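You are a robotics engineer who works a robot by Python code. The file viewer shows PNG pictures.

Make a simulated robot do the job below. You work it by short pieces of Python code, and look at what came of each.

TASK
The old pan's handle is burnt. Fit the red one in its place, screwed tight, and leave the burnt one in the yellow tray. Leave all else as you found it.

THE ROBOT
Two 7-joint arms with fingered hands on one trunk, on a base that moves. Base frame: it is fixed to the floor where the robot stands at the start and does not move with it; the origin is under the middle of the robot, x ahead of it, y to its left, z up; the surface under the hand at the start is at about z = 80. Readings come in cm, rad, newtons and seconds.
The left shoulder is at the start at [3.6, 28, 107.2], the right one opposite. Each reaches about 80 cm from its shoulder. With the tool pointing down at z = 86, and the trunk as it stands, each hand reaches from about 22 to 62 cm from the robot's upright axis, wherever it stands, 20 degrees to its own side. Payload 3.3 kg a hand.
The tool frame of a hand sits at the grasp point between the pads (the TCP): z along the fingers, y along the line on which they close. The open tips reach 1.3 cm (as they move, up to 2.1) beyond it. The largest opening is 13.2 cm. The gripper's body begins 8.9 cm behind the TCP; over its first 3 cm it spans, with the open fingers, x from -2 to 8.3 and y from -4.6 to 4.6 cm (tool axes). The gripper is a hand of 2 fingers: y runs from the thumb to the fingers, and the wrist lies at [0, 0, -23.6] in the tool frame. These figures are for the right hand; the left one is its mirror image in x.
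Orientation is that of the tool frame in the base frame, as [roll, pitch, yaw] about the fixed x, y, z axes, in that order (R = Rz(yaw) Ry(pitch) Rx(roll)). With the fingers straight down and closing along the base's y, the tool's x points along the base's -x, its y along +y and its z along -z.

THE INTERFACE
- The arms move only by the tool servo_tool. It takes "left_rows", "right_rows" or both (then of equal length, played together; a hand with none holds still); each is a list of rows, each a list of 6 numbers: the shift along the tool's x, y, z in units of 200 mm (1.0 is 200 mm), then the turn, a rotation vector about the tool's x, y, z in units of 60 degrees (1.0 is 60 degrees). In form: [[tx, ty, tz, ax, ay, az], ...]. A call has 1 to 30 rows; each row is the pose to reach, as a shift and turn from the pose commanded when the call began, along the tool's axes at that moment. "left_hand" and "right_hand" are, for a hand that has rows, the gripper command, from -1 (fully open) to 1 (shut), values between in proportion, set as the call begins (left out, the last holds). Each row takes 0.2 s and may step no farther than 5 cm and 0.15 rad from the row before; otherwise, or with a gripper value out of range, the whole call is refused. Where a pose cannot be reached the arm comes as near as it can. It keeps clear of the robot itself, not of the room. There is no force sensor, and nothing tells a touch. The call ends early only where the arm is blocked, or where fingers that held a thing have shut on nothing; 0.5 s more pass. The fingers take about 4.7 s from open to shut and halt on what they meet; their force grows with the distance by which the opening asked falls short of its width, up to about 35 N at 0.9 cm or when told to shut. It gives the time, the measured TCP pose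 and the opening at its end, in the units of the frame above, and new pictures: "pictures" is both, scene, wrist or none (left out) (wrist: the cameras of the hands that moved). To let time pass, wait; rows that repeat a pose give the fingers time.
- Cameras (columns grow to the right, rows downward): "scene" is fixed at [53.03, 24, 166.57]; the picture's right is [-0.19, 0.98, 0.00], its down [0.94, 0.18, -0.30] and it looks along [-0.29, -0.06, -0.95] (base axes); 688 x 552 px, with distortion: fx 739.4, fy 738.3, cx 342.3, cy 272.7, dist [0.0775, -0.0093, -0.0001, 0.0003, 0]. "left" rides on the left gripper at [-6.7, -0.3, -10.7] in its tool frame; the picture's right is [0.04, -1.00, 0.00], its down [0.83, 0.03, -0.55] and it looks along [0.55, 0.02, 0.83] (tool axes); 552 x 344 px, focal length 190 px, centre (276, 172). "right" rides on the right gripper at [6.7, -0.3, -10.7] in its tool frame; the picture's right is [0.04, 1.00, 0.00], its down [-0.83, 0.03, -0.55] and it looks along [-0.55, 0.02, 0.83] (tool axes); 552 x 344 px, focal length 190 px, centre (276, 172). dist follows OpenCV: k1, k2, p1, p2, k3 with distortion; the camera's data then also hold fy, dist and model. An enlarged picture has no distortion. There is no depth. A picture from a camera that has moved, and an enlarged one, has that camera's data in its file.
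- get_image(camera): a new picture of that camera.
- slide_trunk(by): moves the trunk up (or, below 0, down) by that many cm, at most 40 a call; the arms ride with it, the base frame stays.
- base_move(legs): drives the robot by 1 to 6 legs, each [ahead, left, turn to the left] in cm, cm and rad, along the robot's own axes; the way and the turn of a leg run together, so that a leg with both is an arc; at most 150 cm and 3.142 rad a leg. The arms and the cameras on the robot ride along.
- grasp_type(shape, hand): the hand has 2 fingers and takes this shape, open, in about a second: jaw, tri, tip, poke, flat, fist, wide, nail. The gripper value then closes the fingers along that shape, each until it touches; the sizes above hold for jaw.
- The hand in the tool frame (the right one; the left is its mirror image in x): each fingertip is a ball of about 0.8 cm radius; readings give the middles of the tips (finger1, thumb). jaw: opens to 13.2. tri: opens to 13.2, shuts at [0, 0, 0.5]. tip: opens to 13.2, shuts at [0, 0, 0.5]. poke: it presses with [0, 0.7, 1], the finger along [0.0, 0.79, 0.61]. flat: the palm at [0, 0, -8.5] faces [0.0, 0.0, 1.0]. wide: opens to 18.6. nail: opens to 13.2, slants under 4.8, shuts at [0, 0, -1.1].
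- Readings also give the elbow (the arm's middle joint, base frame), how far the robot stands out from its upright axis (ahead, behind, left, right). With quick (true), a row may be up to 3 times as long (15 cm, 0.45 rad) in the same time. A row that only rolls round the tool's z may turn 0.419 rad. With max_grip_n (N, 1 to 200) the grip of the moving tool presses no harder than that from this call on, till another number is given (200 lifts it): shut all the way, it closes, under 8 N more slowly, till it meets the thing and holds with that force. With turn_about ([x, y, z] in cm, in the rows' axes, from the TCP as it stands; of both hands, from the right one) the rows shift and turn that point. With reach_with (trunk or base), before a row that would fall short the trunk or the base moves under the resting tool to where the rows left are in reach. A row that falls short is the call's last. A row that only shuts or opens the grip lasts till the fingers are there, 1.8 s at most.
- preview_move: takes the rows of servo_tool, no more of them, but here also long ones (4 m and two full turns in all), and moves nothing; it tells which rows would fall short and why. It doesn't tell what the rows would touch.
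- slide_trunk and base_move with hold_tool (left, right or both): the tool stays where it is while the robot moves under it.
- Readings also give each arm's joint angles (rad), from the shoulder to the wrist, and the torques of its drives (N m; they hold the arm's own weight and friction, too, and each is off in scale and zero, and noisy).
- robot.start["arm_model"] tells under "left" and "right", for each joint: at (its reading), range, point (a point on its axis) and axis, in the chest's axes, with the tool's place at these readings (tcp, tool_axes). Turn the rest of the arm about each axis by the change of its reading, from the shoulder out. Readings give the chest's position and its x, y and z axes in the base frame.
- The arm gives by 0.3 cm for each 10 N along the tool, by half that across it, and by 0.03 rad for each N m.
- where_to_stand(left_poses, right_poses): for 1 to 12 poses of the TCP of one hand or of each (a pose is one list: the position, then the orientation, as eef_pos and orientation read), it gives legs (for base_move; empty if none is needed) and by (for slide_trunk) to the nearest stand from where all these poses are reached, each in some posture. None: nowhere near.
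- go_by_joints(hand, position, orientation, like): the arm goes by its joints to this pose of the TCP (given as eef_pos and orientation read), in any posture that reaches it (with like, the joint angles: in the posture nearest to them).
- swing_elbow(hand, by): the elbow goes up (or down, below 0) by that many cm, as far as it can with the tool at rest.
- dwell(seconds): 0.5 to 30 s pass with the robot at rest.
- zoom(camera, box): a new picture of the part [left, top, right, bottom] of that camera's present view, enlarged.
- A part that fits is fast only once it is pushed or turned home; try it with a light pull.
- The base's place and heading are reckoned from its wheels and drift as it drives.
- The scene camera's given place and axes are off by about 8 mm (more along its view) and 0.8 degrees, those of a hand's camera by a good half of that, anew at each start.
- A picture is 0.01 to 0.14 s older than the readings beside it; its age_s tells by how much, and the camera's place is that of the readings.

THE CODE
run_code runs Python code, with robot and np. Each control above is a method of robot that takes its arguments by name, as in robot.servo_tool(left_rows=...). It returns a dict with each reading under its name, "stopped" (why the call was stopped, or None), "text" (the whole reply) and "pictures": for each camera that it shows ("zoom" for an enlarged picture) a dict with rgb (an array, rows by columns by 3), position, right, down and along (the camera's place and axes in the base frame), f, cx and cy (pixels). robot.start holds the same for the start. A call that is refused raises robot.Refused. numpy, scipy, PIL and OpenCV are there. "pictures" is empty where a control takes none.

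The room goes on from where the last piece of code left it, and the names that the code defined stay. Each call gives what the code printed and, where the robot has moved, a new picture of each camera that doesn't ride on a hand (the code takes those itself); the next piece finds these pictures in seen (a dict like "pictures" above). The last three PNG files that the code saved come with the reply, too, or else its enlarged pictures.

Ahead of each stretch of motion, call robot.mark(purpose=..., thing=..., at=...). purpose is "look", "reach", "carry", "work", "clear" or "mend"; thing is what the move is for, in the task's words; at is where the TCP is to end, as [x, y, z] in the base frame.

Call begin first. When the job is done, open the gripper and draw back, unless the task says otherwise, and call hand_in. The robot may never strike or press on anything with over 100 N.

Request:
begin()

```text
The code runs in /workdir/runs/start0.
time: 0.0
left_eef_pos: [32.11, 38.66, 93.52]
left_orientation: [-3.142, 0.0, 3.141]
left_finger_gap: 13.18
left_shape: jaw
left_fingertips: [[-0.03, 7.39, 0.5], [0.04, -7.55, 0.5]]
left_joint angles: [-0.208, 2.381, 0.457, 2.105, -1.154, 0.667, -2.152]
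left_joint torques: [7.79, 6.03, 3.86, -3.09, -0.01, 0.01, 0.02]
left_elbow: [11.99, 47.13, 127.54]
right_eef_pos: [28.1, 4.49, 113.76]
right_orientation: [-3.141, -0.001, 3.14]
right_finger_gap: 13.2
right_shape: jaw
right_fingertips: [[0.07, 7.46, 0.46], [0.09, -7.47, 0.51]]
right_joint angles: [2.697, -0.312, -2.19, 0.871, 1.049, 1.862, -2.719]
right_joint torques: [9.86, 7.57, 1.24, -4.71, 0.01, -0.01, 0.04]
right_elbow: [18.24, -16.81, 129.81]
trunk travel left (down, up): [-35.4, 40.7]
robot x, y, heading: [0.22, 0.08, 0.001]
stands out: [41.2, 28.0, 55.0, 34.3]
chest position: [1.8, 0.09, 107.28]
chest axes: [[0.997, -0.0002, -0.0771], [0.0, 1.0, -0.0021], [0.0771, 0.0021, 0.997]]
at 0 s; pictures: scene
```

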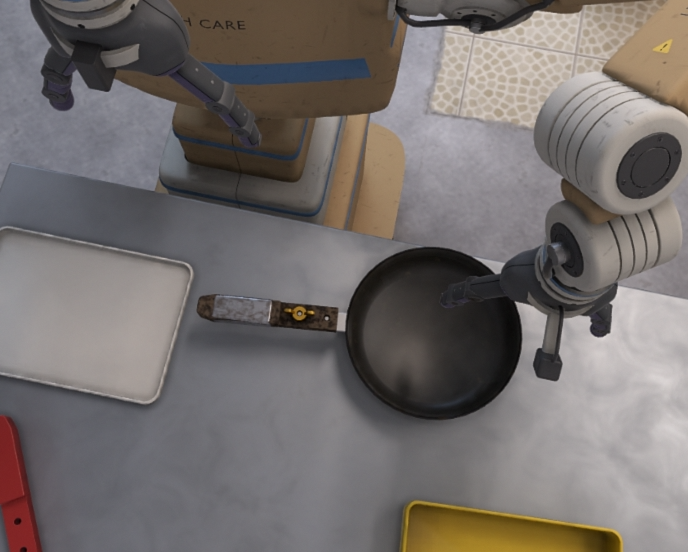

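```python
from PIL import Image
import json
print(robot.start.keys())
print(robot.start['arm_model'])
def save(p,name):
    Image.fromarray(p['rgb']).save(name)
z=robot.zoom(camera='scene',box=[180,250,380,380])
print(z['text'])
save(z['pictures']['zoom'],'z1.png')
for c in ['left','right']:
    r=robot.get_image(camera=c)
    p=r['pictures'][c]
    print({k:v for k,v in p.items() if k!='rgb'})
    Image.fromarray(p['rgb']).resize((1104,688),Image.LANCZOS).save(c+'.png')
print({k:v for k,v in robot.start['pictures']['scene'].items() if k!='rgb'})
```

```text
dict_keys(['stopped', 'text', 'time', 'left_eef_pos', 'left_orientation', 'left_finger_gap', 'left_shape', 'left_fingertips', 'left_joint angles', 'left_joint torques', 'left_elbow', 'right_eef_pos', 'right_orientation', 'right_finger_gap', 'right_shape', 'right_fingertips', 'right_joint angles', 'right_joint torques', 'right_elbow', 'trunk travel left (down, up)', 'robot x, y, heading', 'stands out', 'chest position', 'chest axes', 'pictures', 'arm_model'])
{'left': {'at': [-0.20839, 2.38133, 0.45728, 2.10452, -1.15331, 0.66672, -2.15182], 'range': [[-1.15192, 2.96706], [-0.40143, 2.56563], [-2.56563, 2.56563], [0.03491, 2.51327], [-1.46608, 1.46608], [-2.00713, 2.00713], [-3.00197, 3.00197]], 'point': [[1.66, 21.19, 0.12], [1.66, 27.8, 0.13], [2.95, 33.81, 6.34], [8.63, 46.92, 21.16], [24.89, 35.75, 17.84], [28.97, 38.17, 12.6], [29.41, 38.19, 7.11]], 'axis': [[0.0002, -1.0, -0.0021], [0.979, 0.0006, -0.2039], [-0.1476, -0.6877, -0.7108], [0.3061, 0.6516, -0.6941], [-0.6055, -0.4293, -0.6701], [-0.5474, 0.8358, -0.0408], [-0.0795, -0.0034, 0.9968]], 'slides': [False, False, False, False, False, False, False], 'tcp': [30.85, 38.25, -10.96], 'tool_axes': [[-0.9968, -0.0002, -0.0795], [-0.0004, 1.0, 0.0034], [0.0795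, 0.0034, -0.9968]]}, 'right': {'at': [2.69741, -0.31276, -2.19039, 0.87162, 1.04877, 1.86227, -2.71922], 'range': [[-1.15192, 2.96706], [-0.40143, 2.56563], [-2.56563, 2.56563], [0.03491, 2.51327], [-1.46608, 1.46608], [-2.00713, 2.00713], [-3.00197, 3.00197]], 'point': [[1.67, -21.64, 0.03], [1.67, -28.24, 0.02], [5.22, -25.57, 7.54], [14.69, -17.14, 23.75], [26.32, -2.23, 30.28], [23.39, 3.94, 32.11], [23.82, 3.96, 26.63]], 'axis': [[0.0002, -1.0, -0.0021], [0.9042, 0.001, -0.427], [0.4063, 0.306, 0.861], [-0.8125, 0.552, 0.1872], [0.0419, -0.265, 0.9633], [-0.9091, -0.41, -0.0733], [0.079, 0.003, -0.9969]], 'slides': [False, False, False, False, False, False, False], 'tcp': [25.25, 4.02, 8.55], 'tool_axes': [[-0.9969, -0.0001, -0.079], [-0.0003, 1.0, 0.003], [0.079, 0.003, -0.9969]]}}
3.45 times; it has an f, cx and cy of its own
{'position': array([ 38.84,  38.38, 104.33]), 'right': array([-0.0413, -0.9992,  0.0021]), 'down': array([-0.8318,  0.0355,  0.5539]), 'along': array([-0.5534,  0.0212, -0.8326]), 'f': 190.2, 'cx': 276.0, 'cy': 172.0, 'age_s': 0.031}
{'position': array([ 21.46,   4.29, 124.31]), 'right': array([-0.0405,  0.9992, -0.0022]), 'down': array([0.8331, 0.035 , 0.5521]), 'along': array([ 0.5517,  0.0206, -0.8338]), 'f': 190.2, 'cx': 276.0, 'cy': 172.0, 'age_s': 0.051}
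{'position': array([ 53.03,  24.  , 166.57]), 'right': array([-0.1901,  0.9818,  0.    ]), 'down': array([ 0.9371,  0.1814, -0.2983]), 'along': array([-0.2928, -0.0567, -0.9545]), 'f': 739.4, 'cx': 342.3, 'cy': 272.7, 'fy': 738.3, 'dist': array([ 0.0775, -0.0093, -0.0001,  0.0003,  0.    ]), 'model': 'radial', 'age_s': 0.047}
at 0 s; pictures: z1.png, left.png, right.png
```

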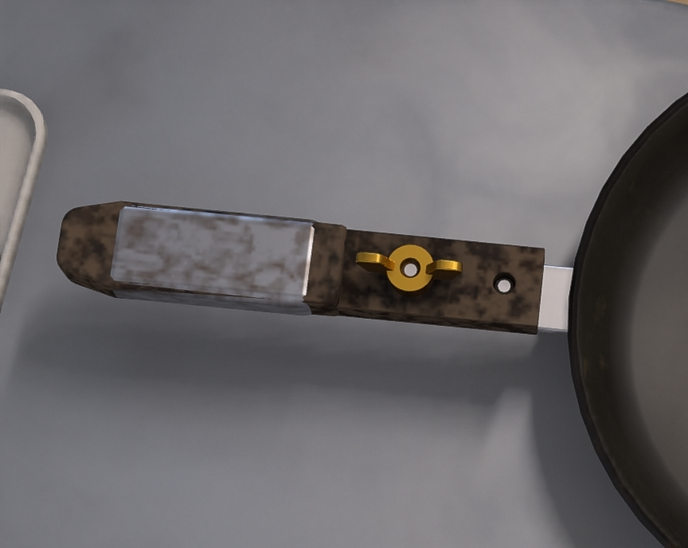

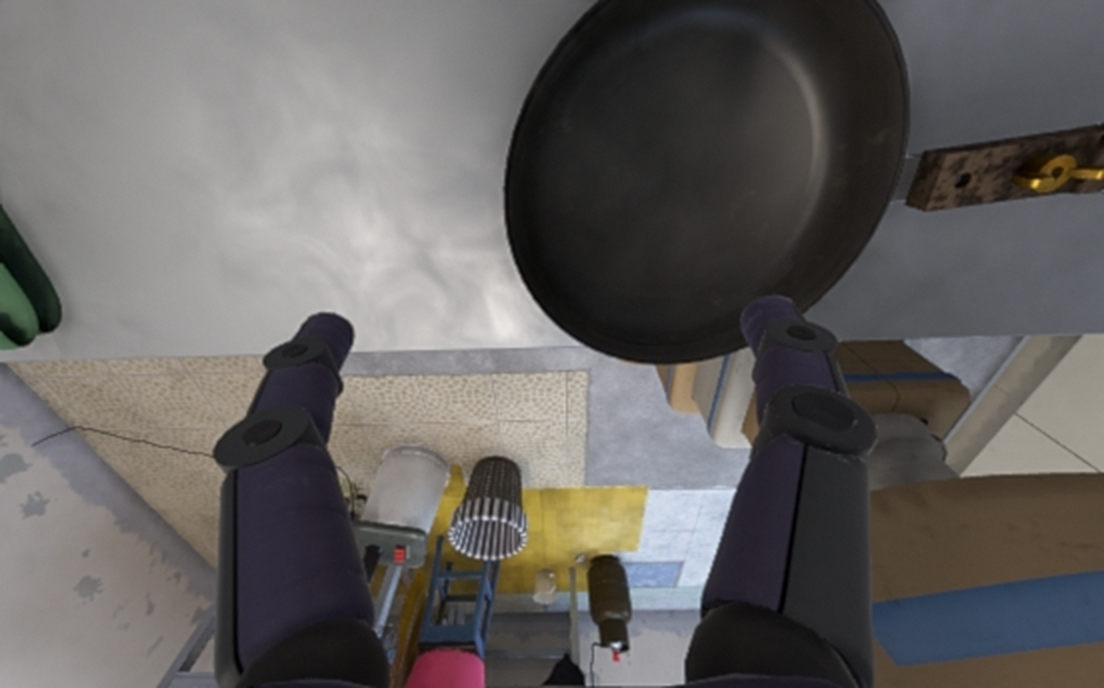

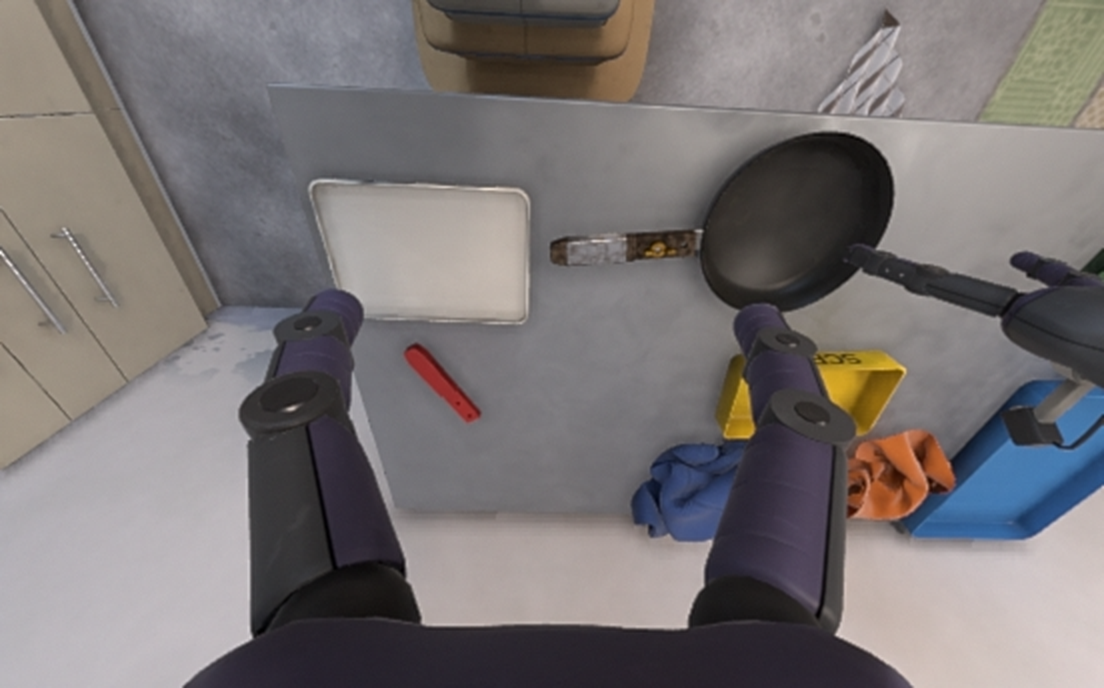

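```python
Z={}
def zoom(cam,box,name):
    z=robot.zoom(camera=cam,box=box)
    p=z['pictures']['zoom']; Z[name]=p
    save(p,name+'.png')
    print(name,p['rgb'].shape,{k:v for k,v in p.items() if k!='rgb'})
    return p
zoom('scene',[260,275,360,355],'s_nut')
zoom('left',[440,45,552,115],'l_nut')
zoom('right',[270,95,362,152],'r_nut')
```

```text
s_nut (548, 688, 3) {'position': array([ 53.03,  24.  , 166.57]), 'right': array([-0.1901,  0.9818,  0.    ]), 'down': array([ 0.9371,  0.1814, -0.2983]), 'along': array([-0.2928, -0.0567, -0.9545]), 'f': 5059.7, 'cx': 564.6, 'cy': -15.7, 'age_s': 0.047}
l_nut (344, 552, 3) {'position': array([ 38.84,  38.38, 104.33]), 'right': array([-0.0413, -0.9992,  0.0021]), 'down': array([-0.8318,  0.0355,  0.5539]), 'along': array([-0.5534,  0.0212, -0.8326]), 'f': 934.7, 'cx': -804.3, 'cy': 624.1, 'age_s': 0.031}
r_nut (344, 552, 3) {'position': array([ 21.46,   4.29, 124.31]), 'right': array([-0.0405,  0.9992, -0.0022]), 'down': array([0.8331, 0.035 , 0.5521]), 'along': array([ 0.5517,  0.0206, -0.8338]), 'f': 1141.2, 'cx': 36.0, 'cy': 463.0, 'age_s': 0.051}
at 0 s; pictures: s_nut.png, l_nut.png, r_nut.png
```

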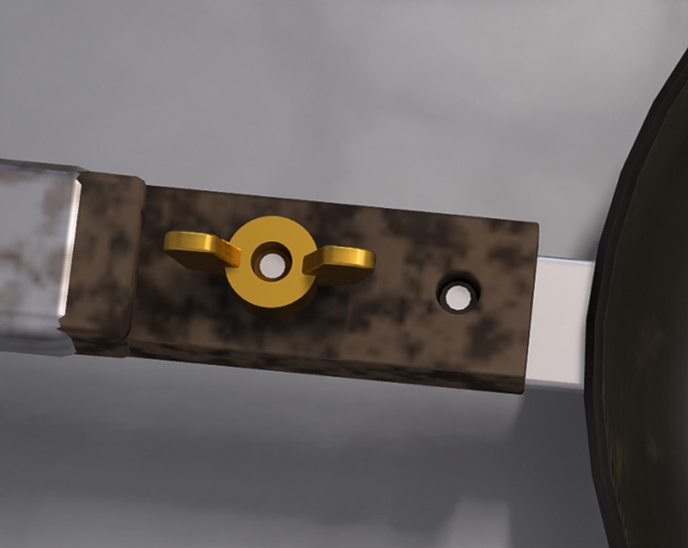

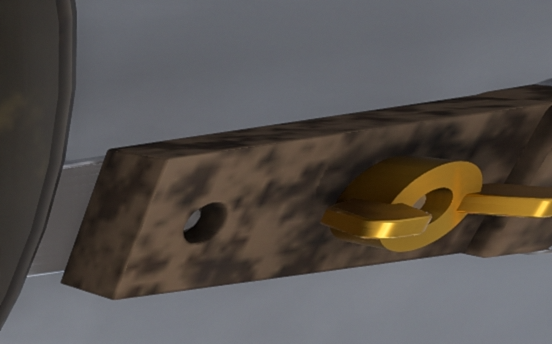

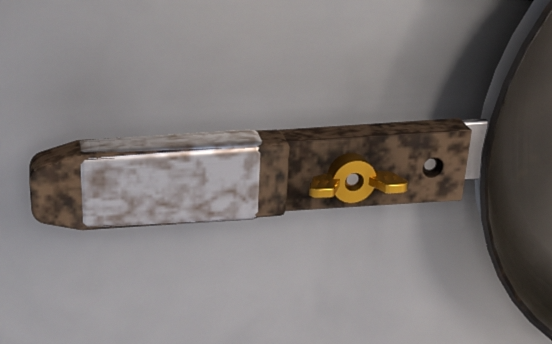

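```python
zoom('scene',[0,405,180,552],'s_red')
zoom('right',[175,162,267,219],'r_red')
zoom('right',[340,150,480,240],'r_yel')
```

```text
s_red (548, 688, 3) {'position': array([ 53.03,  24.  , 166.57]), 'right': array([-0.1901,  0.9818,  0.    ]), 'down': array([ 0.9371,  0.1814, -0.2983]), 'along': array([-0.2928, -0.0567, -0.9545]), 'f': 2781.5, 'cx': 1277.9, 'cy': -490.1, 'age_s': 0.047}
r_red (344, 552, 3) {'position': array([ 21.46,   4.29, 124.31]), 'right': array([-0.0405,  0.9992, -0.0022]), 'down': array([0.8331, 0.035 , 0.5521]), 'along': array([ 0.5517,  0.0206, -0.8338]), 'f': 1141.2, 'cx': 606.0, 'cy': 61.0, 'age_s': 0.051}
r_yel (344, 552, 3) {'position': array([ 21.46,   4.29, 124.31]), 'right': array([-0.0405,  0.9992, -0.0022]), 'down': array([0.8331, 0.035 , 0.5521]), 'along': array([ 0.5517,  0.0206, -0.8338]), 'f': 727.0, 'cx': -236.2, 'cy': 84.1, 'age_s': 0.051}
at 0 s; pictures: s_red.png, r_red.png, r_yel.png
```

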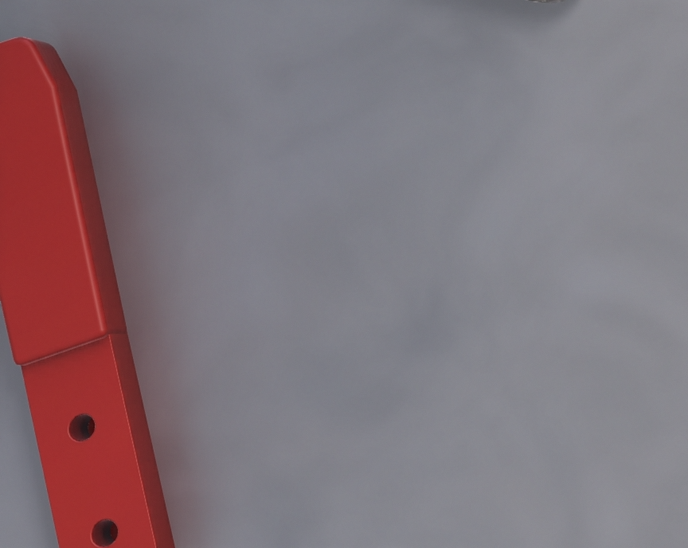

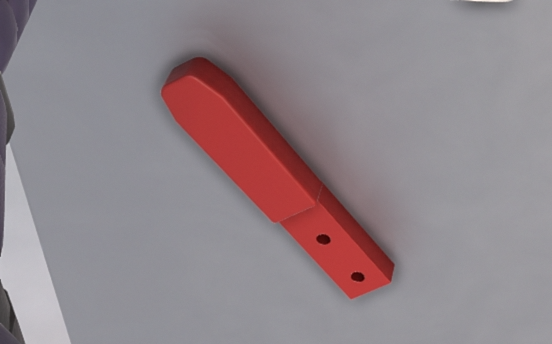

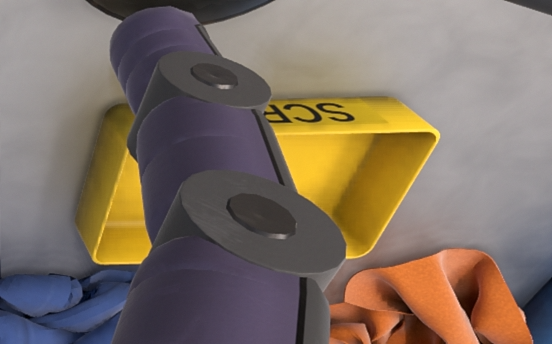

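```python
import cv2
from scipy.spatial.transform import Rotation as Rot
def ray(p,uv):
    u,v=uv
    if 'dist' in p and p['dist'] is not None:
        K=np.array([[p['f'],0,p['cx']],[0,p.get('fy',p['f']),p['cy']],[0,0,1]])
        x,y=cv2.undistortPoints(np.array([[[u,v]]],float),K,np.array(p['dist']))[0,0]
    else:
        x=(u-p['cx'])/p['f']; y=(v-p['cy'])/p.get('fy',p['f'])
    d=x*p['right']+y*p['down']+p['along']
    return np.array(p['position'],float),d/np.linalg.norm(d)
def tri(obs):
    A=np.zeros((3,3));b=np.zeros(3);R=[]
    for p,uv in obs:
        o,d=ray(p,uv);M=np.eye(3)-np.outer(d,d);A+=M;b+=M@o;R.append((o,M))
    X=np.linalg.solve(A,b)
    return X,[round(float(np.linalg.norm(M@(X-o))),2) for o,M in R]
def onz(p,uv,z):
    o,d=ray(p,uv);return o+d*(z-o[2])/d[2]
def proj(p,X):
    d=np.array(X)-p['position'];z=d@p['along']
    return np.array([p['cx']+p['f']*(d@p['right'])/z,p['cy']+p.get('fy',p['f'])*(d@p['down'])/z])
np.set_printoptions(precision=3,suppress=True,linewidth=150)
F={'nut':[(271,262),(436,205),(354,181)],'pin':[(458,291),(206,222),(433,167)],'c_near':[(538,222),(115,299),(471,129)],'c_far':[(524,379),(167,159),(462,200)]}
for k,v in F.items():
    o=list(zip([Z['s_nut'],Z['l_nut'],Z['r_nut']],v))
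    print(k,tri(o),'LR',tri(o[1:]),'SL',tri(o[:2]),'SR',tri([o[0],o[2]]))
for a,b in [((81,427),(323,239)),((104,532),(357,276))]:
    print(tri([(Z['s_red'],a),(Z['r_red'],b)]), onz(Z['s_red'],a,81.4), onz(Z['r_red'],b,81.4))
S0=robot.start['pictures']['scene']
for uv in [(405,503),(622,532),(10,165),(688,300),(192,265),(153,403),(5,228)]:
    print(uv,onz(S0,uv,80),onz(S0,uv,84))
```

```text
nut (array([34.461, 15.619, 86.062]), [0.56, 0.43, 0.19]) LR (array([34.764, 15.779, 85.852]), [0.05, 0.05]) SL (array([34.302, 15.376, 85.66 ]), [0.45, 0.45]) SR (array([34.227, 15.461, 87.151]), [0.07, 0.07])
pin (array([34.139, 18.635, 85.053]), [0.57, 0.41, 0.22]) LR (array([34.45 , 18.787, 84.832]), [0.01, 0.01]) SL (array([33.937, 18.417, 84.58 ]), [0.45, 0.45]) SR (array([33.931, 18.409, 86.159]), [0.13, 0.13])
c_near (array([32.734, 19.67 , 85.034]), [0.57, 0.39, 0.25]) LR (array([33.041, 19.803, 84.819]), [0.01, 0.01]) SL (array([32.495, 19.469, 84.548]), [0.44, 0.44]) SR (array([32.565, 19.433, 86.119]), [0.18, 0.18])
c_far (array([35.33 , 19.98 , 85.016]), [0.52, 0.38, 0.2]) LR (array([35.616, 20.121, 84.81 ]), [0.01, 0.01]) SL (array([35.165, 19.804, 84.595]), [0.42, 0.42]) SR (array([35.123, 19.751, 85.981]), [0.12, 0.12])
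(array([60.786, -8.906, 82.163]), [0.67, 0.67]) [60.956 -9.924 81.4  ] [61.185 -8.444 81.4  ]
(array([63.389, -7.441, 82.014]), [0.65, 0.65]) [63.577 -8.367 81.4  ] [63.675 -6.937 81.4  ]
(405, 503) [51.48  30.783 80.   ] [51.551 30.469 84.   ]
(622, 532) [49.718 54.3   80.   ] [49.871 52.9   84.   ]
(10, 165) [ 20.439 -25.098  80.   ] [ 21.945 -22.829  84.   ]
(688, 300) [21.991 60.004 80.   ] [23.425 58.341 84.   ]
(192, 265) [29.007  0.564 80.   ] [30.117  1.647 84.   ]
(153, 403) [46.13   0.395 80.   ] [46.449  1.485 84.   ]
(5, 228) [ 28.702 -23.014  80.   ] [ 29.826 -20.842  84.   ]
at 0 s; pictures: none, as the robot has not moved
```

```python
zoom('scene',[425,230,625,390],'s_lhand')
zoom('scene',[20,0,280,208],'s_rhand')
zoom('right',[400,110,552,235],'r_lhand')
```

```text
s_lhand (548, 688, 3) {'position': array([ 53.03,  24.  , 166.57]), 'right': array([-0.19 ,  0.982,  0.   ]), 'down': array([ 0.937,  0.181, -0.298]), 'along': array([-0.293, -0.057, -0.955]), 'f': 2533.7, 'cx': -276.2, 'cy': 146.3, 'age_s': 0.047}
s_rhand (548, 688, 3) {'position': array([ 53.03,  24.  , 166.57]), 'right': array([-0.19 ,  0.982,  0.   ]), 'down': array([ 0.937,  0.181, -0.298]), 'along': array([-0.293, -0.057, -0.955]), 'f': 1963.3, 'cx': 847.7, 'cy': 717.4, 'age_s': 0.047}
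r_lhand (344, 552, 3) {'position': array([ 21.46,   4.29, 124.31]), 'right': array([-0.041,  0.999, -0.002]), 'down': array([0.833, 0.035, 0.552]), 'along': array([ 0.552,  0.021, -0.834]), 'f': 523.4, 'cx': -207.6, 'cy': 170.6, 'age_s': 0.051}
at 0 s; pictures: s_lhand.png, s_rhand.png, r_lhand.png
```

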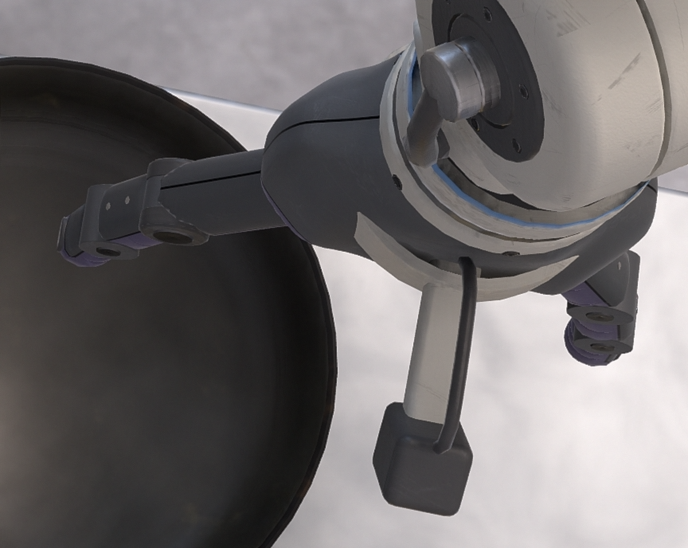

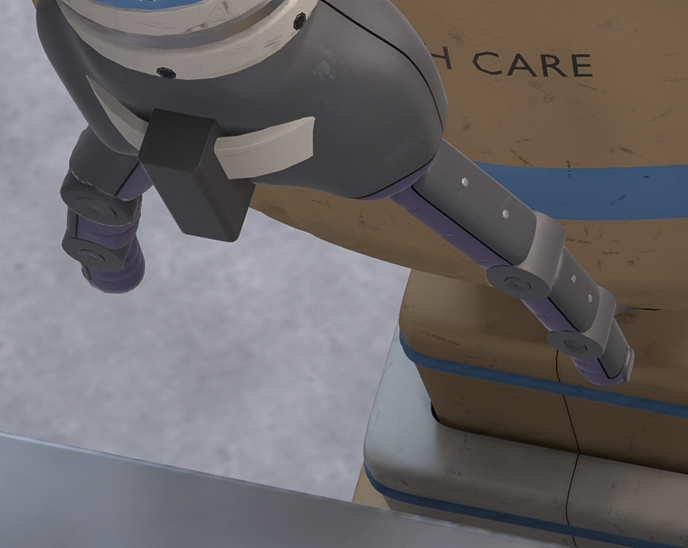

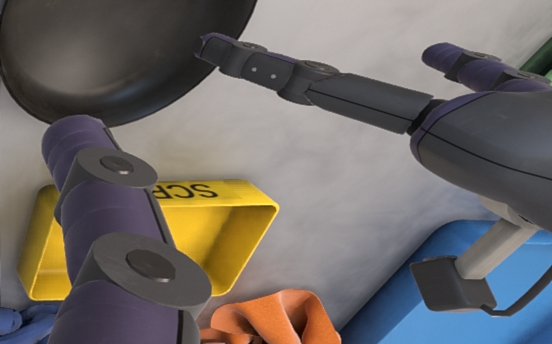

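```python
zoom('left',[110,140,222,210],'l_f1')
zoom('left',[335,135,447,205],'l_f2')
zoom('scene',[380,420,640,552],'s_yel')
```

```text
l_f1 (344, 552, 3) {'position': array([ 38.84,  38.38, 104.33]), 'right': array([-0.041, -0.999,  0.002]), 'down': array([-0.832,  0.035,  0.554]), 'along': array([-0.553,  0.021, -0.833]), 'f': 934.7, 'cx': 816.6, 'cy': 157.3, 'age_s': 0.031}
l_f2 (344, 552, 3) {'position': array([ 38.84,  38.38, 104.33]), 'right': array([-0.041, -0.999,  0.002]), 'down': array([-0.832,  0.035,  0.554]), 'along': array([-0.553,  0.021, -0.833]), 'f': 934.7, 'cx': -289.1, 'cy': 181.8, 'age_s': 0.031}
s_yel (548, 688, 3) {'position': array([ 53.03,  24.  , 166.57]), 'right': array([-0.19 ,  0.982,  0.   ]), 'down': array([ 0.937,  0.181, -0.298]), 'along': array([-0.293, -0.057, -0.955]), 'f': 1987.4, 'cx': -100.3, 'cy': -204.5, 'age_s': 0.047}
at 0 s; pictures: l_f1.png, l_f2.png, s_yel.png
```

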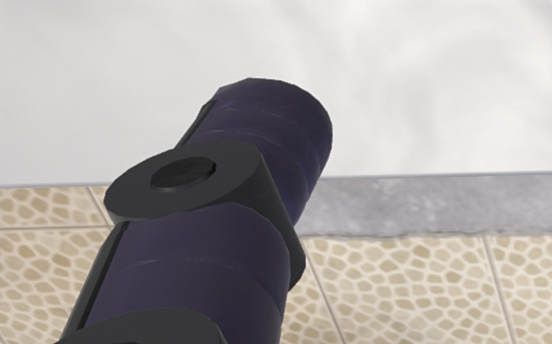

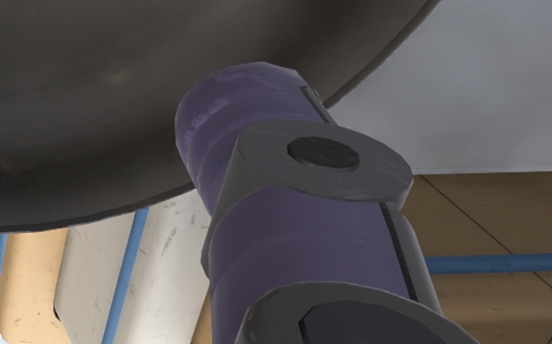

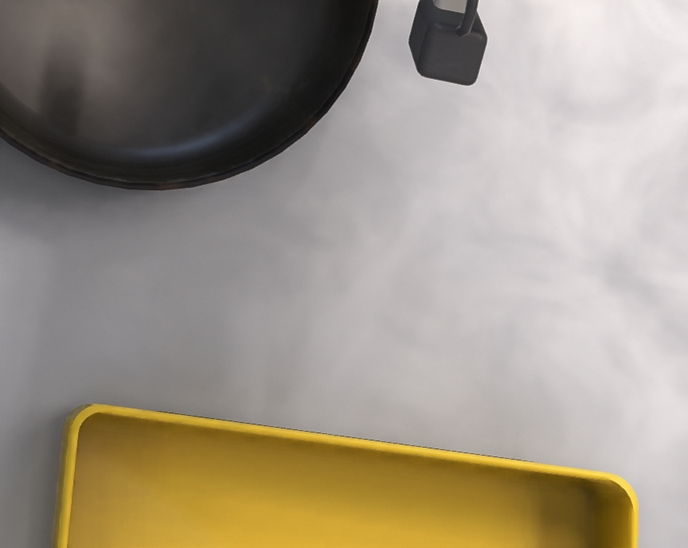

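```python
L,Rr,S=Z['l_nut'],Z['r_nut'],Z['s_nut']
print('wing top +y',tri([(L,(397,229)),(Rr,(397,187))]))
print('handle bottom near corner',tri([(L,(62,283)),(Rr,(462,119))]))
print('step near',tri([(L,(468,253)),(Rr,(290,141))]))
for uv in [(309,193),(409,187)]: print('wing end',onz(Rr,uv,86.9))
for uv in [(30,190),(82,160),(82,225),(260,152),(258,218),(288,142),(286,211)]: print('grip',uv,onz(Rr,uv,85.2))
print('tray rim corner',tri([(Z['s_yel'],(628,483)),(Z['r_yel'],(437,131))]))
print('tray bottom corner',onz(Z['r_yel'],(395,98),80),onz(Z['r_yel'],(110,106),80),onz(Z['r_yel'],(76,222),80))
for z in (84,85,86,87): print(z,onz(Z['r_yel'],(437,131),z),onz(Z['r_yel'],(97,262),z),onz(Z['r_yel'],(368,255),z))
for uv in [(176,82),(323,239),(357,276),(352,299),(392,281),(316,205),(277,223)]: print('red',uv,onz(Z['r_red'],uv,81.4))
print('red bottom corner',onz(Z['r_red'],(394,265),80))
for z in (81,81.2,81.4,81.6):print(z,onz(Z['r_red'],(392,281),z))
zoom('left',[490,60,552,110],'l_nut2')
zoom('scene',[275,292,325,332],'s_nut2')
zoom('right',[315,112,345,136],'r_nut2')
```

```text
wing top +y (array([34.598, 17.078, 86.598]), [0.01, 0.01])
handle bottom near corner (array([33.062, 19.897, 83.545]), [0.02, 0.02])
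step near (array([33.685, 13.529, 85.039]), [0.02, 0.02])
wing end [34.832 14.035 86.9  ]
wing end [34.482 17.38  86.9  ]
grip (30, 190) [35.738  4.572 85.2  ]
grip (82, 160) [34.578  6.348 85.2  ]
grip (82, 225) [36.968  6.498 85.2  ]
grip (260, 152) [34.039 12.519 85.2  ]
grip (258, 218) [36.442 12.806 85.2  ]
grip (288, 142) [33.649 13.435 85.2  ]
grip (286, 211) [36.138 13.77  85.2  ]
tray rim corner (array([50.159, 52.523, 83.739]), [0.17, 0.17])
tray bottom corner [50.053 52.018 80.   ] [51.652 31.231 80.   ] [63.483 31.988 80.   ]
84 [50.069 52.05  84.   ] [63.919 32.353 84.   ] [62.229 53.361 84.   ]
85 [49.36  50.865 85.   ] [62.865 31.657 85.   ] [61.218 52.144 85.   ]
86 [48.65 49.68 86.  ] [61.812 30.961 86.   ] [60.206 50.926 86.   ]
87 [47.94  48.496 87.   ] [60.759 30.264 87.   ] [59.195 49.709 87.   ]
red (176, 82) [ 51.827 -14.236  81.4  ]
red (323, 239) [61.185 -8.444 81.4  ]
red (357, 276) [63.675 -6.937 81.4  ]
red (352, 299) [65.343 -7.331 81.4  ]
red (392, 281) [63.954 -5.156 81.4  ]
red (316, 205) [58.949 -8.573 81.4  ]
red (277, 223) [ 60.211 -10.633  81.4  ]
red bottom corner [64.169 -5.285 80.   ]
81 [64.35  -5.244 81.   ]
81.2 [64.152 -5.2   81.2  ]
81.4 [63.954 -5.156 81.4  ]
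81.6 [63.756 -5.112 81.6  ]
l_nut2 (344, 552, 3) {'position': array([ 38.84,  38.38, 104.33]), 'right': array([-0.041, -0.999,  0.002]), 'down': array([-0.832,  0.035,  0.554]), 'along': array([-0.553,  0.021, -0.833]), 'f': 1308.6, 'cx': -1346.9, 'cy': 770.6, 'age_s': 0.031}
s_nut2 (548, 688, 3) {'position': array([ 53.03,  24.  , 166.57]), 'right': array([-0.19 ,  0.982,  0.   ]), 'down': array([ 0.937,  0.181, -0.298]), 'along': array([-0.293, -0.057, -0.955]), 'f': 10098.9, 'cx': 921.8, 'cy': -263.4, 'age_s': 0.047}
r_nut2 (344, 552, 3) {'position': array([ 21.46,   4.29, 124.31]), 'right': array([-0.041,  0.999, -0.002]), 'down': array([0.833, 0.035, 0.552]), 'along': array([ 0.552,  0.021, -0.834]), 'f': 2726.2, 'cx': -498.0, 'cy': 860.0, 'age_s': 0.051}
at 0 s; pictures: l_nut2.png, s_nut2.png, r_nut2.png
```

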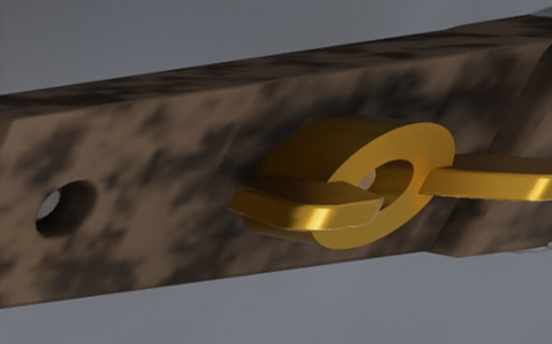

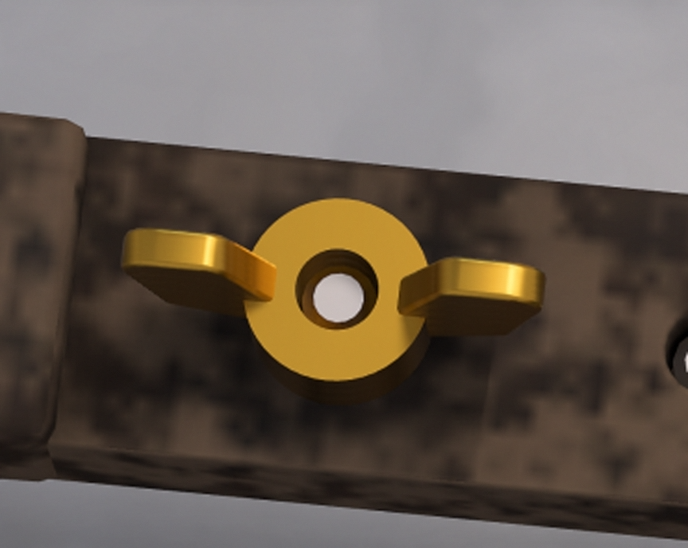

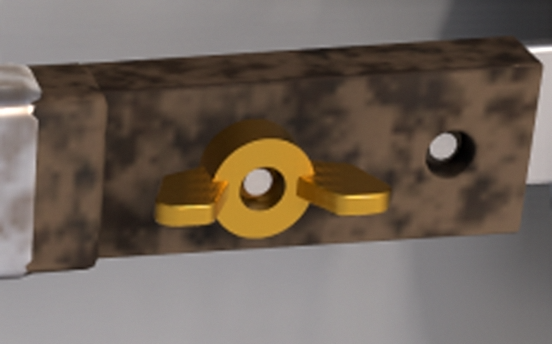

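```python
def onplane(p,uv,P0,n):
    o,d=ray(p,uv);return o+d*((np.array(P0)-o)@n)/(d@n)
NUT=np.array([34.764,15.779,85.852]);PIN=np.array([34.45,18.787,84.832])
u=PIN-NUT;u[2]=0;u/=np.linalg.norm(u);w=np.array([u[1],-u[0],0])
print('u',u,np.degrees(np.arctan2(u[1],u[0])))
for uv in [(382,203),(320,207),(300,204),(238,187),(345,182)]:
    X=onplane(Z['l_nut2'],uv,NUT+0.15*w,w);print(uv,(X-NUT)@u,X[2]-84.82)
from scipy.optimize import least_squares
AM=robot.start['arm_model']
def fk(hand,q):
    m=AM[hand];R=np.eye(3);t=np.zeros(3);pts=[]
    for i in range(7):
        a=np.array(m['axis'][i]);a=a/np.linalg.norm(a);p=np.array(m['point'][i])
        pts.append(R@p+t)
        Ri=Rot.from_rotvec(a*(q[i]-m['at'][i])).as_matrix()
        t=R@(p-Ri@p)+t;R=R@Ri
    return R@np.array(m['tcp'])+t,R@np.array(m['tool_axes']).T,pts
C0=np.array(robot.start['chest position']);CA=np.array(robot.start['chest axes']).T
def ik(hand,P,R,base,q0,dz=0):
    Rb=Rot.from_euler('z',base[2]).as_matrix()
    c=Rb@(C0-[0.22,0.08,0])+[base[0],base[1],dz];A=Rb@CA
    Pc=A.T@(P-c);Rc=A.T@R
    rg=np.array(AM[hand]['range']);mid=rg.mean(1);hw=(rg[:,1]-rg[:,0])/2
    def f(q):
        p,r,_=fk(hand,q)
        return np.r_[p-Pc,30*Rot.from_matrix(r@Rc.T).as_rotvec(),0.1*((q-mid)/hw)**5,0.01*(q-q0)]
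    s=least_squares(f,np.clip(q0,rg[:,0]+.03,rg[:,1]-.03),bounds=(rg[:,0]+.02,rg[:,1]-.02))
    pts=fk(hand,s.x)[2]
    return s.x,np.linalg.norm(s.fun[:6]),A@pts[3]+c
def Rlean(head,lean):
    # right hand: handle points along heading 'head' (deg), hand leans back toward the tail, camera on the upper side
    h=np.radians(head);l=np.radians(lean);uu=np.array([np.cos(h),np.sin(h),0]);k=np.array([0,0,1.])
    z=uu*np.sin(l)-k*np.cos(l);x=uu*np.cos(l)+k*np.sin(l)
    return np.c_[x,np.cross(z,x),z]
def Rdown(a):
    # fingers down, turned a deg counter-clockwise from the start orientation
    return Rot.from_euler('z',a,degrees=True).as_matrix()@np.diag([-1.,1,-1])
qR=np.array(robot.start['right_joint angles']);qL=np.array(robot.start['left_joint angles'])
for lean in (35,45):
  for base in [(0,0,0),(3,15,0),(3,22,0),(3,28,0),(0,15,0.3),(0,8,0.5)]:
    print('lean',lean,'base',base)
    q=qR
    for nm,P,R in [('hold',[35.6,7.8,84.8],Rlean(96,lean)),('tray',[55,39,82.5],Rlean(70,lean)),('red',[54.3,-12.6,81.5],Rlean(31,lean))]:
        q2,e,el=ik('right',np.array(P),R,base,q)
        if nm=='hold':q=q2
        print('   ',nm,q2.round(2),round(e,2),el.round(0))
    q2,e,el=ik('left',np.array([34.8,15.8,87.3]),Rdown(6),base,qL);print('    nut',q2.round(2),round(e,2),el.round(0))
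```

```text
u [-0.104  0.995  0.   ] 95.95942499071413
(382, 203) 1.1024133116382624 2.0144183686208237
(320, 207) 1.6430736011059532 1.8396997466498135
(300, 204) 1.667313394430847 1.6240737352268582
(238, 187) 1.4571423080177193 0.6145292684349641
(345, 182) 0.5542630178060126 1.0313359641030786
lean 35 base (0, 0, 0)
    hold [ 1.57 -0.38 -2.55  0.05  1.45  1.59 -1.5 ] 9.62 [ 29. -16. 103.]
    tray [ 1.64 -0.38 -1.82  0.86 -0.48  0.04 -2.98] 18.22 [ 29. -15. 106.]
    red [ 1.66  0.12 -2.55  0.05  1.45  1.7  -0.88] 18.57 [ 32. -30. 105.]
    nut [-1.13  2.55  1.54  2.13 -1.45  0.33 -1.47] 4.64 [ 27.  42. 116.]
lean 35 base (3, 15, 0)
    hold [ 1.55 -0.07 -2.55  0.25  1.45  1.6  -1.78] 14.79 [ 35. -10. 102.]
    tray [ 1.72 -0.38 -1.88  0.77 -0.63  0.23 -2.98] 5.95 [ 32.   0. 108.]
    red [ 1.53  0.48 -2.55  0.05  1.45  1.51 -1.3 ] 14.81 [ 32. -25. 102.]
    nut [-1.13  2.55  1.55  2.27 -1.17  0.28 -1.25] 14.7 [ 30.  57. 116.]
lean 35 base (3, 22, 0)
    hold [ 1.64  0.23 -2.55  0.52  1.45  1.61 -1.96] 15.27 [ 35. -11. 105.]
    tray [ 1.8  -0.38 -2.1   0.72 -0.55  0.46 -2.86] 1.32 [ 32.   7. 110.]
    red [ 1.43  0.61 -2.55  0.05  1.17  1.34 -1.75] 12.28 [ 30. -22. 100.]
    nut [-1.13  2.55  1.52  2.27 -1.05  0.24 -1.23] 19.84 [ 30.  64. 116.]
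lean 35 base (3, 28, 0)
    hold [ 1.68  0.45 -2.55  0.66  1.45  1.66 -2.1 ] 14.62 [ 33. -12. 106.]
    tray [ 1.9  -0.23 -2.23  0.98 -0.39  0.45 -2.74] 0.0 [ 34.   8. 113.]
    red [ 1.41  0.7  -2.55  0.05  1.14  1.31 -1.86] 9.84 [ 28. -18. 100.]
    nut [-1.13  2.55  1.5   2.27 -0.95  0.21 -1.22] 24.37 [ 30.  70. 116.]
lean 35 base (0, 15, 0.3)
    hold [ 1.62  0.35 -2.55  0.49  1.45  1.6  -1.83] 18.98 [ 41. -11. 104.]
    tray [ 1.81 -0.28 -2.27  0.66 -0.49  0.49 -2.65] 0.0 [ 35.   7. 110.]
    red [ 1.42  0.84 -2.55  0.05  1.45  1.4  -1.39] 15.49 [ 36. -25. 100.]
    nut [-1.13  2.55  1.5   2.24 -0.99  0.22 -1.56] 22.47 [ 14.  63. 116.]
lean 35 base (0, 8, 0.5)
    hold [ 1.59  0.3  -2.55  0.36  1.45  1.59 -1.65] 21.8 [ 44.  -8. 103.]
    tray [ 1.8  -0.19 -2.23  0.66 -0.58  0.41 -2.62] 0.0 [ 37.   5. 110.]
    red [ 1.38  0.94 -2.55  0.05  1.45  1.4  -1.3 ] 19.32 [ 42. -27. 100.]
    nut [-1.13  2.55  1.49  2.22 -0.98  0.21 -1.77] 22.79 [  4.  58. 116.]
lean 45 base (0, 0, 0)
    hold [ 2.09  0.1  -2.3   1.78 -0.01  0.24 -2.95] 0.0 [ 30. -29. 118.]
    tray [ 1.6  -0.38 -1.86  0.84 -0.34  0.03 -2.98] 15.91 [ 29. -15. 105.]
    red [ 1.8   0.57 -1.97  1.82 -0.59 -0.42 -2.57] 0.0 [ 29. -42. 110.]
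    nut [-1.13  2.55  1.54  2.13 -1.45  0.33 -1.47] 4.64 [ 27.  42. 116.]
lean 45 base (3, 15, 0)
    hold [ 1.53  0.08 -2.55  0.39  1.45  1.42 -1.98] 14.64 [ 35. -14. 101.]
    tray [ 1.66 -0.38 -1.92  0.74 -0.47  0.22 -2.98] 3.14 [ 32.   0. 107.]
    red [ 1.35  0.51 -2.55  0.05  1.12  1.11 -1.85] 14.97 [ 31. -26.  97.]
    nut [-1.13  2.55  1.55  2.27 -1.17  0.28 -1.25] 14.7 [ 30.  57. 116.]
lean 45 base (3, 22, 0)
    hold [ 1.59  0.36 -2.55  0.63  1.45  1.47 -2.15] 14.37 [ 34. -15. 103.]
    tray [ 1.79 -0.29 -2.19  0.89 -0.26  0.33 -2.74] 0.0 [ 33.   4. 110.]
    red [ 1.33  0.65 -2.55  0.05  1.22  1.09 -1.85] 12.17 [ 29. -23.  98.]
    nut [-1.13  2.55  1.52  2.27 -1.05  0.24 -1.23] 19.84 [ 30.  64. 116.]
lean 45 base (3, 28, 0)
    hold [ 1.63  0.57 -2.55  0.75  1.45  1.53 -2.27] 13.17 [ 32. -15. 104.]
    tray [ 1.87 -0.09 -2.23  1.17 -0.19  0.25 -2.75] 0.0 [ 35.   4. 112.]
    red [ 1.32  0.75 -2.55  0.05  1.25  1.08 -1.88] 9.45 [ 27. -19.  98.]
    nut [-1.13  2.55  1.5   2.27 -0.95  0.21 -1.22] 24.37 [ 30.  70. 116.]
lean 45 base (0, 15, 0.3)
    hold [ 1.56  0.51 -2.55  0.62  1.45  1.41 -2.09] 18.45 [ 40. -16. 103.]
    tray [ 1.81 -0.08 -2.18  0.99 -0.33  0.19 -2.66] 0.0 [ 37.   2. 110.]
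    red [ 1.24  0.92 -2.55  0.05  1.45  1.01 -1.62] 16.21 [ 34. -27.  98.]
    nut [-1.13  2.55  1.5   2.24 -0.99  0.22 -1.56] 22.47 [ 14.  63. 116.]
lean 45 base (0, 8, 0.5)
    hold [ 1.51  0.52 -2.55  0.54  1.45  1.36 -1.99] 21.83 [ 45. -14. 101.]
    tray [ 1.59 -0.38 -2.06  0.05 -0.65  0.53 -2.98] 3.21 [ 33.   9. 104.]
    red [ 1.14  1.02 -2.55  0.05  1.45  0.93 -1.56] 20.43 [ 40. -30.  97.]
    nut [-1.13  2.55  1.49  2.22 -0.98  0.21 -1.77] 22.79 [  4.  58. 116.]
at 0 s; pictures: none, as the robot has not moved
```

```python
def fkv(hand,Q):
    m=AM[hand];n=len(Q);R=np.tile(np.eye(3),(n,1,1));t=np.zeros((n,3));pts=[];axs=[]
    for i in range(7):
        a=np.array(m['axis'][i]);a=a/np.linalg.norm(a);p=np.array(m['point'][i])
        pts.append(R@p+t);axs.append(R@a)
        K=np.array([[0,-a[2],a[1]],[a[2],0,-a[0]],[-a[1],a[0],0]]);d=Q[:,i]-m['at'][i]
        Ri=np.eye(3)+np.sin(d)[:,None,None]*K+(1-np.cos(d))[:,None,None]*(K@K)
        t=np.einsum('nij,nj->ni',R,p-Ri@p)+t;R=R@Ri
    T=Rot.from_matrix(np.array(m['tool_axes']).T).as_matrix()
    return R@np.array(m['tcp'])+t,R@T,np.stack(pts,1),np.stack(axs,1)
def ikv(hand,Pc,Rc,Q,it=60):
    rg=np.array(AM[hand]['range']);Q=Q.copy()
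    for k in range(it):
        p,r,pts,axs=fkv(hand,Q)
        e=np.c_[(Pc-p)/25,Rot.from_matrix(Rc@r.transpose(0,2,1)).as_rotvec()]
        J=np.concatenate([np.cross(axs,p[:,None]-pts)/25,axs],2).transpose(0,2,1)
        free=np.ones_like(Q)
        for _ in range(2):
            Jf=J*free[:,None,:]
            dq=np.einsum('nji,nj->ni',Jf,np.linalg.solve(Jf@Jf.transpose(0,2,1)+1e-3*np.eye(6),e[...,None])[...,0])
            free=free*~(((Q<=rg[:,0]+1e-6)&(dq<0))|((Q>=rg[:,1]-1e-6)&(dq>0)))
        dq/=np.maximum(1,np.abs(dq).max(1)/0.5)[:,None]
        Q=np.clip(Q+dq,rg[:,0],rg[:,1])
    return Q,np.linalg.norm(e,axis=1),pts
rng=np.random.default_rng(0)
def chest(base,dz):
    Rb=Rot.from_euler('z',base[2]).as_matrix()
    return Rb@(C0-[0.22,0.08,0])+[base[0],base[1],dz],Rb@CA
def sols(hand,P,R,base=(0,0,0),dz=0,n=150,cA=None):
    c,A=chest(base,dz) if cA is None else cA
    rg=np.array(AM[hand]['range'])
    Q,e,pts=ikv(hand,A.T@(np.array(P)-c),A.T@R,rng.uniform(rg[:,0],rg[:,1],(n,7)),40)
    ok=e<2e-3;Q=Q[ok];el=pts[ok,3]@A.T+c
    mg=np.minimum(Q-rg[:,0],rg[:,1]-Q).min(1) if ok.any() else np.array([])
    o=np.argsort(-mg);return Q[o],mg[o],el[o]
import time
t0=time.time()
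for dz in (0,12,24):
  for base in [(0,0,0),(4,12,0),(4,24,0)]:
    print('dz',dz,'base',base)
    for h,nm,P,R in [('right','hold',[35.6,7.8,84.8],Rlean(96,45)),('right','tray',[55,39,82.5],Rlean(70,45)),('right','red',[54.3,-12.6,81.5],Rlean(31,45)),('left','nut6',[34.8,15.8,87.3],Rdown(6)),('left','nut96',[34.8,15.8,87.3],Rdown(96))]:
        Q,mg,el=sols(h,P,R,base,dz)
        print('   ',nm,len(Q),(Q[0].round(2),mg[0].round(2),el[0].round(0)) if len(Q) else '')
print(time.time()-t0)
```

```text
dz 0 base (0, 0, 0)
    hold 39 (array([ 1.35,  0.2 , -1.14,  1.67, -1.2 , -0.03,  2.81]), np.float64(0.19), array([ 31., -31., 100.]))
    tray 0 
    red 54 (array([ 1.87,  0.54, -2.08,  1.82, -0.53, -0.41, -2.53]), np.float64(0.47), array([ 29., -41., 112.]))
    nut6 19 (array([ 2.36,  0.29, -2.1 ,  2.01, -1.02,  0.5 , -1.36]), np.float64(0.45), array([ 26.,  34., 125.]))
    nut96 12 (array([ 2.38,  0.28, -2.13,  2.01, -0.98,  0.51,  0.22]), np.float64(0.44), array([ 25.,  33., 125.]))
dz 0 base (4, 12, 0)
    hold 29 (array([ 1.19,  0.58, -0.93,  2.1 , -1.32,  0.06,  2.87]), np.float64(0.13), array([ 31., -30.,  97.]))
    tray 0 
    red 77 (array([ 1.94,  0.98, -2.17,  2.03, -0.45, -0.32, -2.81]), np.float64(0.19), array([ 25., -39., 111.]))
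    nut6 20 (array([ 2.33, -0.05, -1.92,  1.87, -0.99,  0.54, -1.08]), np.float64(0.35), array([ 30.,  36., 125.]))
    nut96 19 (array([ 2.27, -0.04, -1.85,  1.85, -1.1 ,  0.51,  0.46]), np.float64(0.36), array([ 31.,  36., 123.]))
dz 0 base (4, 24, 0)
    hold 42 (array([ 1.32,  1.05, -1.14,  2.15, -1.11,  0.38,  2.65]), np.float64(0.36), array([ 23., -28., 103.]))
    tray 48 (array([ 1.44, -0.16, -1.24,  0.87, -0.94, -0.15,  2.73]), np.float64(0.24), array([ 35.,   3., 102.]))
    red 71 (array([-0.73,  2.33, -0.03,  1.86,  0.24,  0.03, -2.81]), np.float64(0.19), array([ 24., -25., 119.]))
    nut6 0 
    nut96 0 
dz 12 base (0, 0, 0)
    hold 25 (array([ 1.14,  0.21, -1.32,  1.51, -0.97, -0.09,  2.51]), np.float64(0.5), array([ 29., -32., 106.]))
    tray 0 
    red 69 (array([ 0.51,  0.2 , -0.34,  1.55, -0.78, -0.92,  2.26]), np.float64(0.6), array([ 18., -33.,  94.]))
    nut6 15 (array([ 1.96,  0.28, -2.07,  1.96, -1.08,  0.13, -1.41]), np.float64(0.38), array([ 31.,  34., 127.]))
    nut96 23 (array([ 2.  ,  0.26, -2.13,  1.97, -1.02,  0.15,  0.18]), np.float64(0.43), array([ 31.,  33., 128.]))
dz 12 base (4, 12, 0)
    hold 26 (array([ 1.08,  0.64, -1.32,  1.93, -0.94, -0.04,  2.53]), np.float64(0.48), array([ 29., -32., 107.]))
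    tray 0 
    red 73 (array([ 0.4 ,  0.58, -0.26,  1.73, -0.98, -0.64,  2.52]), np.float64(0.48), array([ 18., -32.,  97.]))
    nut6 16 (array([ 1.94, -0.1 , -1.97,  1.81, -1.08,  0.18, -1.13]), np.float64(0.3), array([ 35.,  34., 127.]))
    nut96 19 (array([ 1.97, -0.12, -2.01,  1.82, -1.03,  0.2 ,  0.45]), np.float64(0.28), array([ 35.,  34., 127.]))
dz 12 base (4, 24, 0)
    hold 57 (array([ 1.11,  1.  , -1.35,  1.95, -0.9 ,  0.22,  2.33]), np.float64(0.56), array([ 23., -27., 110.]))
    tray 68 (array([ 1.33, -0.25, -1.72,  0.64, -0.54,  0.13,  2.82]), np.float64(0.15), array([ 33.,   6., 110.]))
    red 60 (array([ 0.4 ,  0.89, -0.29,  1.56, -0.91, -0.25,  2.49]), np.float64(0.52), array([ 16., -26., 102.]))
    nut6 0 
    nut96 0 
dz 24 base (0, 0, 0)
    hold 39 (array([ 1.04,  0.12, -1.6 ,  1.14, -0.65,  0.08,  2.28]), np.float64(0.52), array([ 27., -29., 114.]))
    tray 0 
    red 80 (array([ 0.54,  0.26, -0.71,  1.14, -0.35, -0.5 ,  2.13]), np.float64(0.66), array([ 18., -34., 107.]))
    nut6 43 (array([ 1.63,  0.23, -2.16,  1.72, -0.99, -0.1 , -1.57]), np.float64(0.41), array([ 32.,  32., 129.]))
    nut96 37 (array([ 1.6 ,  0.25, -2.11,  1.72, -1.03, -0.12, -0.02]), np.float64(0.44), array([ 32.,  33., 128.]))
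dz 24 base (4, 12, 0)
    hold 48 (array([ 1.06,  0.55, -1.73,  1.58, -0.53,  0.07,  2.29]), np.float64(0.71), array([ 29., -29., 116.]))
    tray 0 
    red 89 (array([ 0.33,  0.49, -0.42,  1.34, -0.56, -0.41,  2.1 ]), np.float64(0.89), array([ 16., -29., 106.]))
    nut6 52 (array([ 1.52, -0.12, -2.01,  1.55, -1.14, -0.11, -1.37]), np.float64(0.28), array([ 35.,  34., 126.]))
    nut96 41 (array([ 1.5 , -0.11, -1.98,  1.54, -1.17, -0.13,  0.19]), np.float64(0.29), array([ 35.,  34., 126.]))
dz 24 base (4, 24, 0)
    hold 30 (array([ 1.04,  0.84, -1.69,  1.6 , -0.59,  0.28,  2.1 ]), np.float64(0.87), array([ 25., -24., 119.]))
    tray 0 
    red 81 (array([ 0.41,  0.72, -0.46,  1.12, -0.65, -0.08,  2.14]), np.float64(0.81), array([ 17., -22., 111.]))
    nut6 0 
    nut96 0 
2.0665500164031982
at 0 s; pictures: none, as the robot has not moved
```

```python
def RleanD(head,lean):
    return Rlean(head,lean)@np.diag([-1.,-1,1])
res=[]
for dz in (0,10):
 for bx in (0,4,8):
  for by in (8,14,20,26):
   for th in (-0.3,-0.15,0,0.15,0.3):
    base=(bx,by,th);m=[]
    for h,nm,P,R in [('left','nut6',[34.8,15.8,87.3],Rdown(6)),('right','tray',[55,38,82],RleanD(70,35)),('right','hold',[35.5,8.3,85],RleanD(96,35)),('right','red',[54.8,-12.3,81.7],RleanD(31,35))]:
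        Q,mg,el=sols(h,P,R,base,dz,n=100)
        if not len(Q):break
        m.append(round(float(mg[0]),2))
    if len(m)==4:res.append((min(m),dz,base,m))
for r in sorted(res,reverse=True)[:20]:print(r)
R0=robot.get_image(camera='right')['pictures']['right'];L0=robot.get_image(camera='left')['pictures']['left']
zoom('left',[300,130,552,344],'l_body')
zoom('scene',[100,0,440,260],'s_body')
```

```text
(0.03, 0, (8, 26, -0.15), [0.04, 0.03, 0.32, 0.64])
(0.03, 0, (8, 20, 0), [0.11, 0.03, 0.13, 0.52])
(0.01, 0, (8, 14, 0.15), [0.17, 0.01, 0.02, 0.27])
l_body (344, 552, 3) {'position': array([ 38.84,  38.38, 104.33]), 'right': array([-0.041, -0.999,  0.002]), 'down': array([-0.832,  0.035,  0.554]), 'along': array([-0.553,  0.021, -0.833]), 'f': 305.7, 'cx': 108.3, 'cy': 67.5, 'age_s': 0.031}
s_body (548, 688, 3) {'position': array([ 53.03,  24.  , 166.57]), 'right': array([-0.19 ,  0.982,  0.   ]), 'down': array([ 0.937,  0.181, -0.298]), 'along': array([-0.293, -0.057, -0.955]), 'f': 1505.2, 'cx': 489.3, 'cy': 561.6, 'age_s': 0.047}
at 0 s; pictures: l_body.png, s_body.png
```

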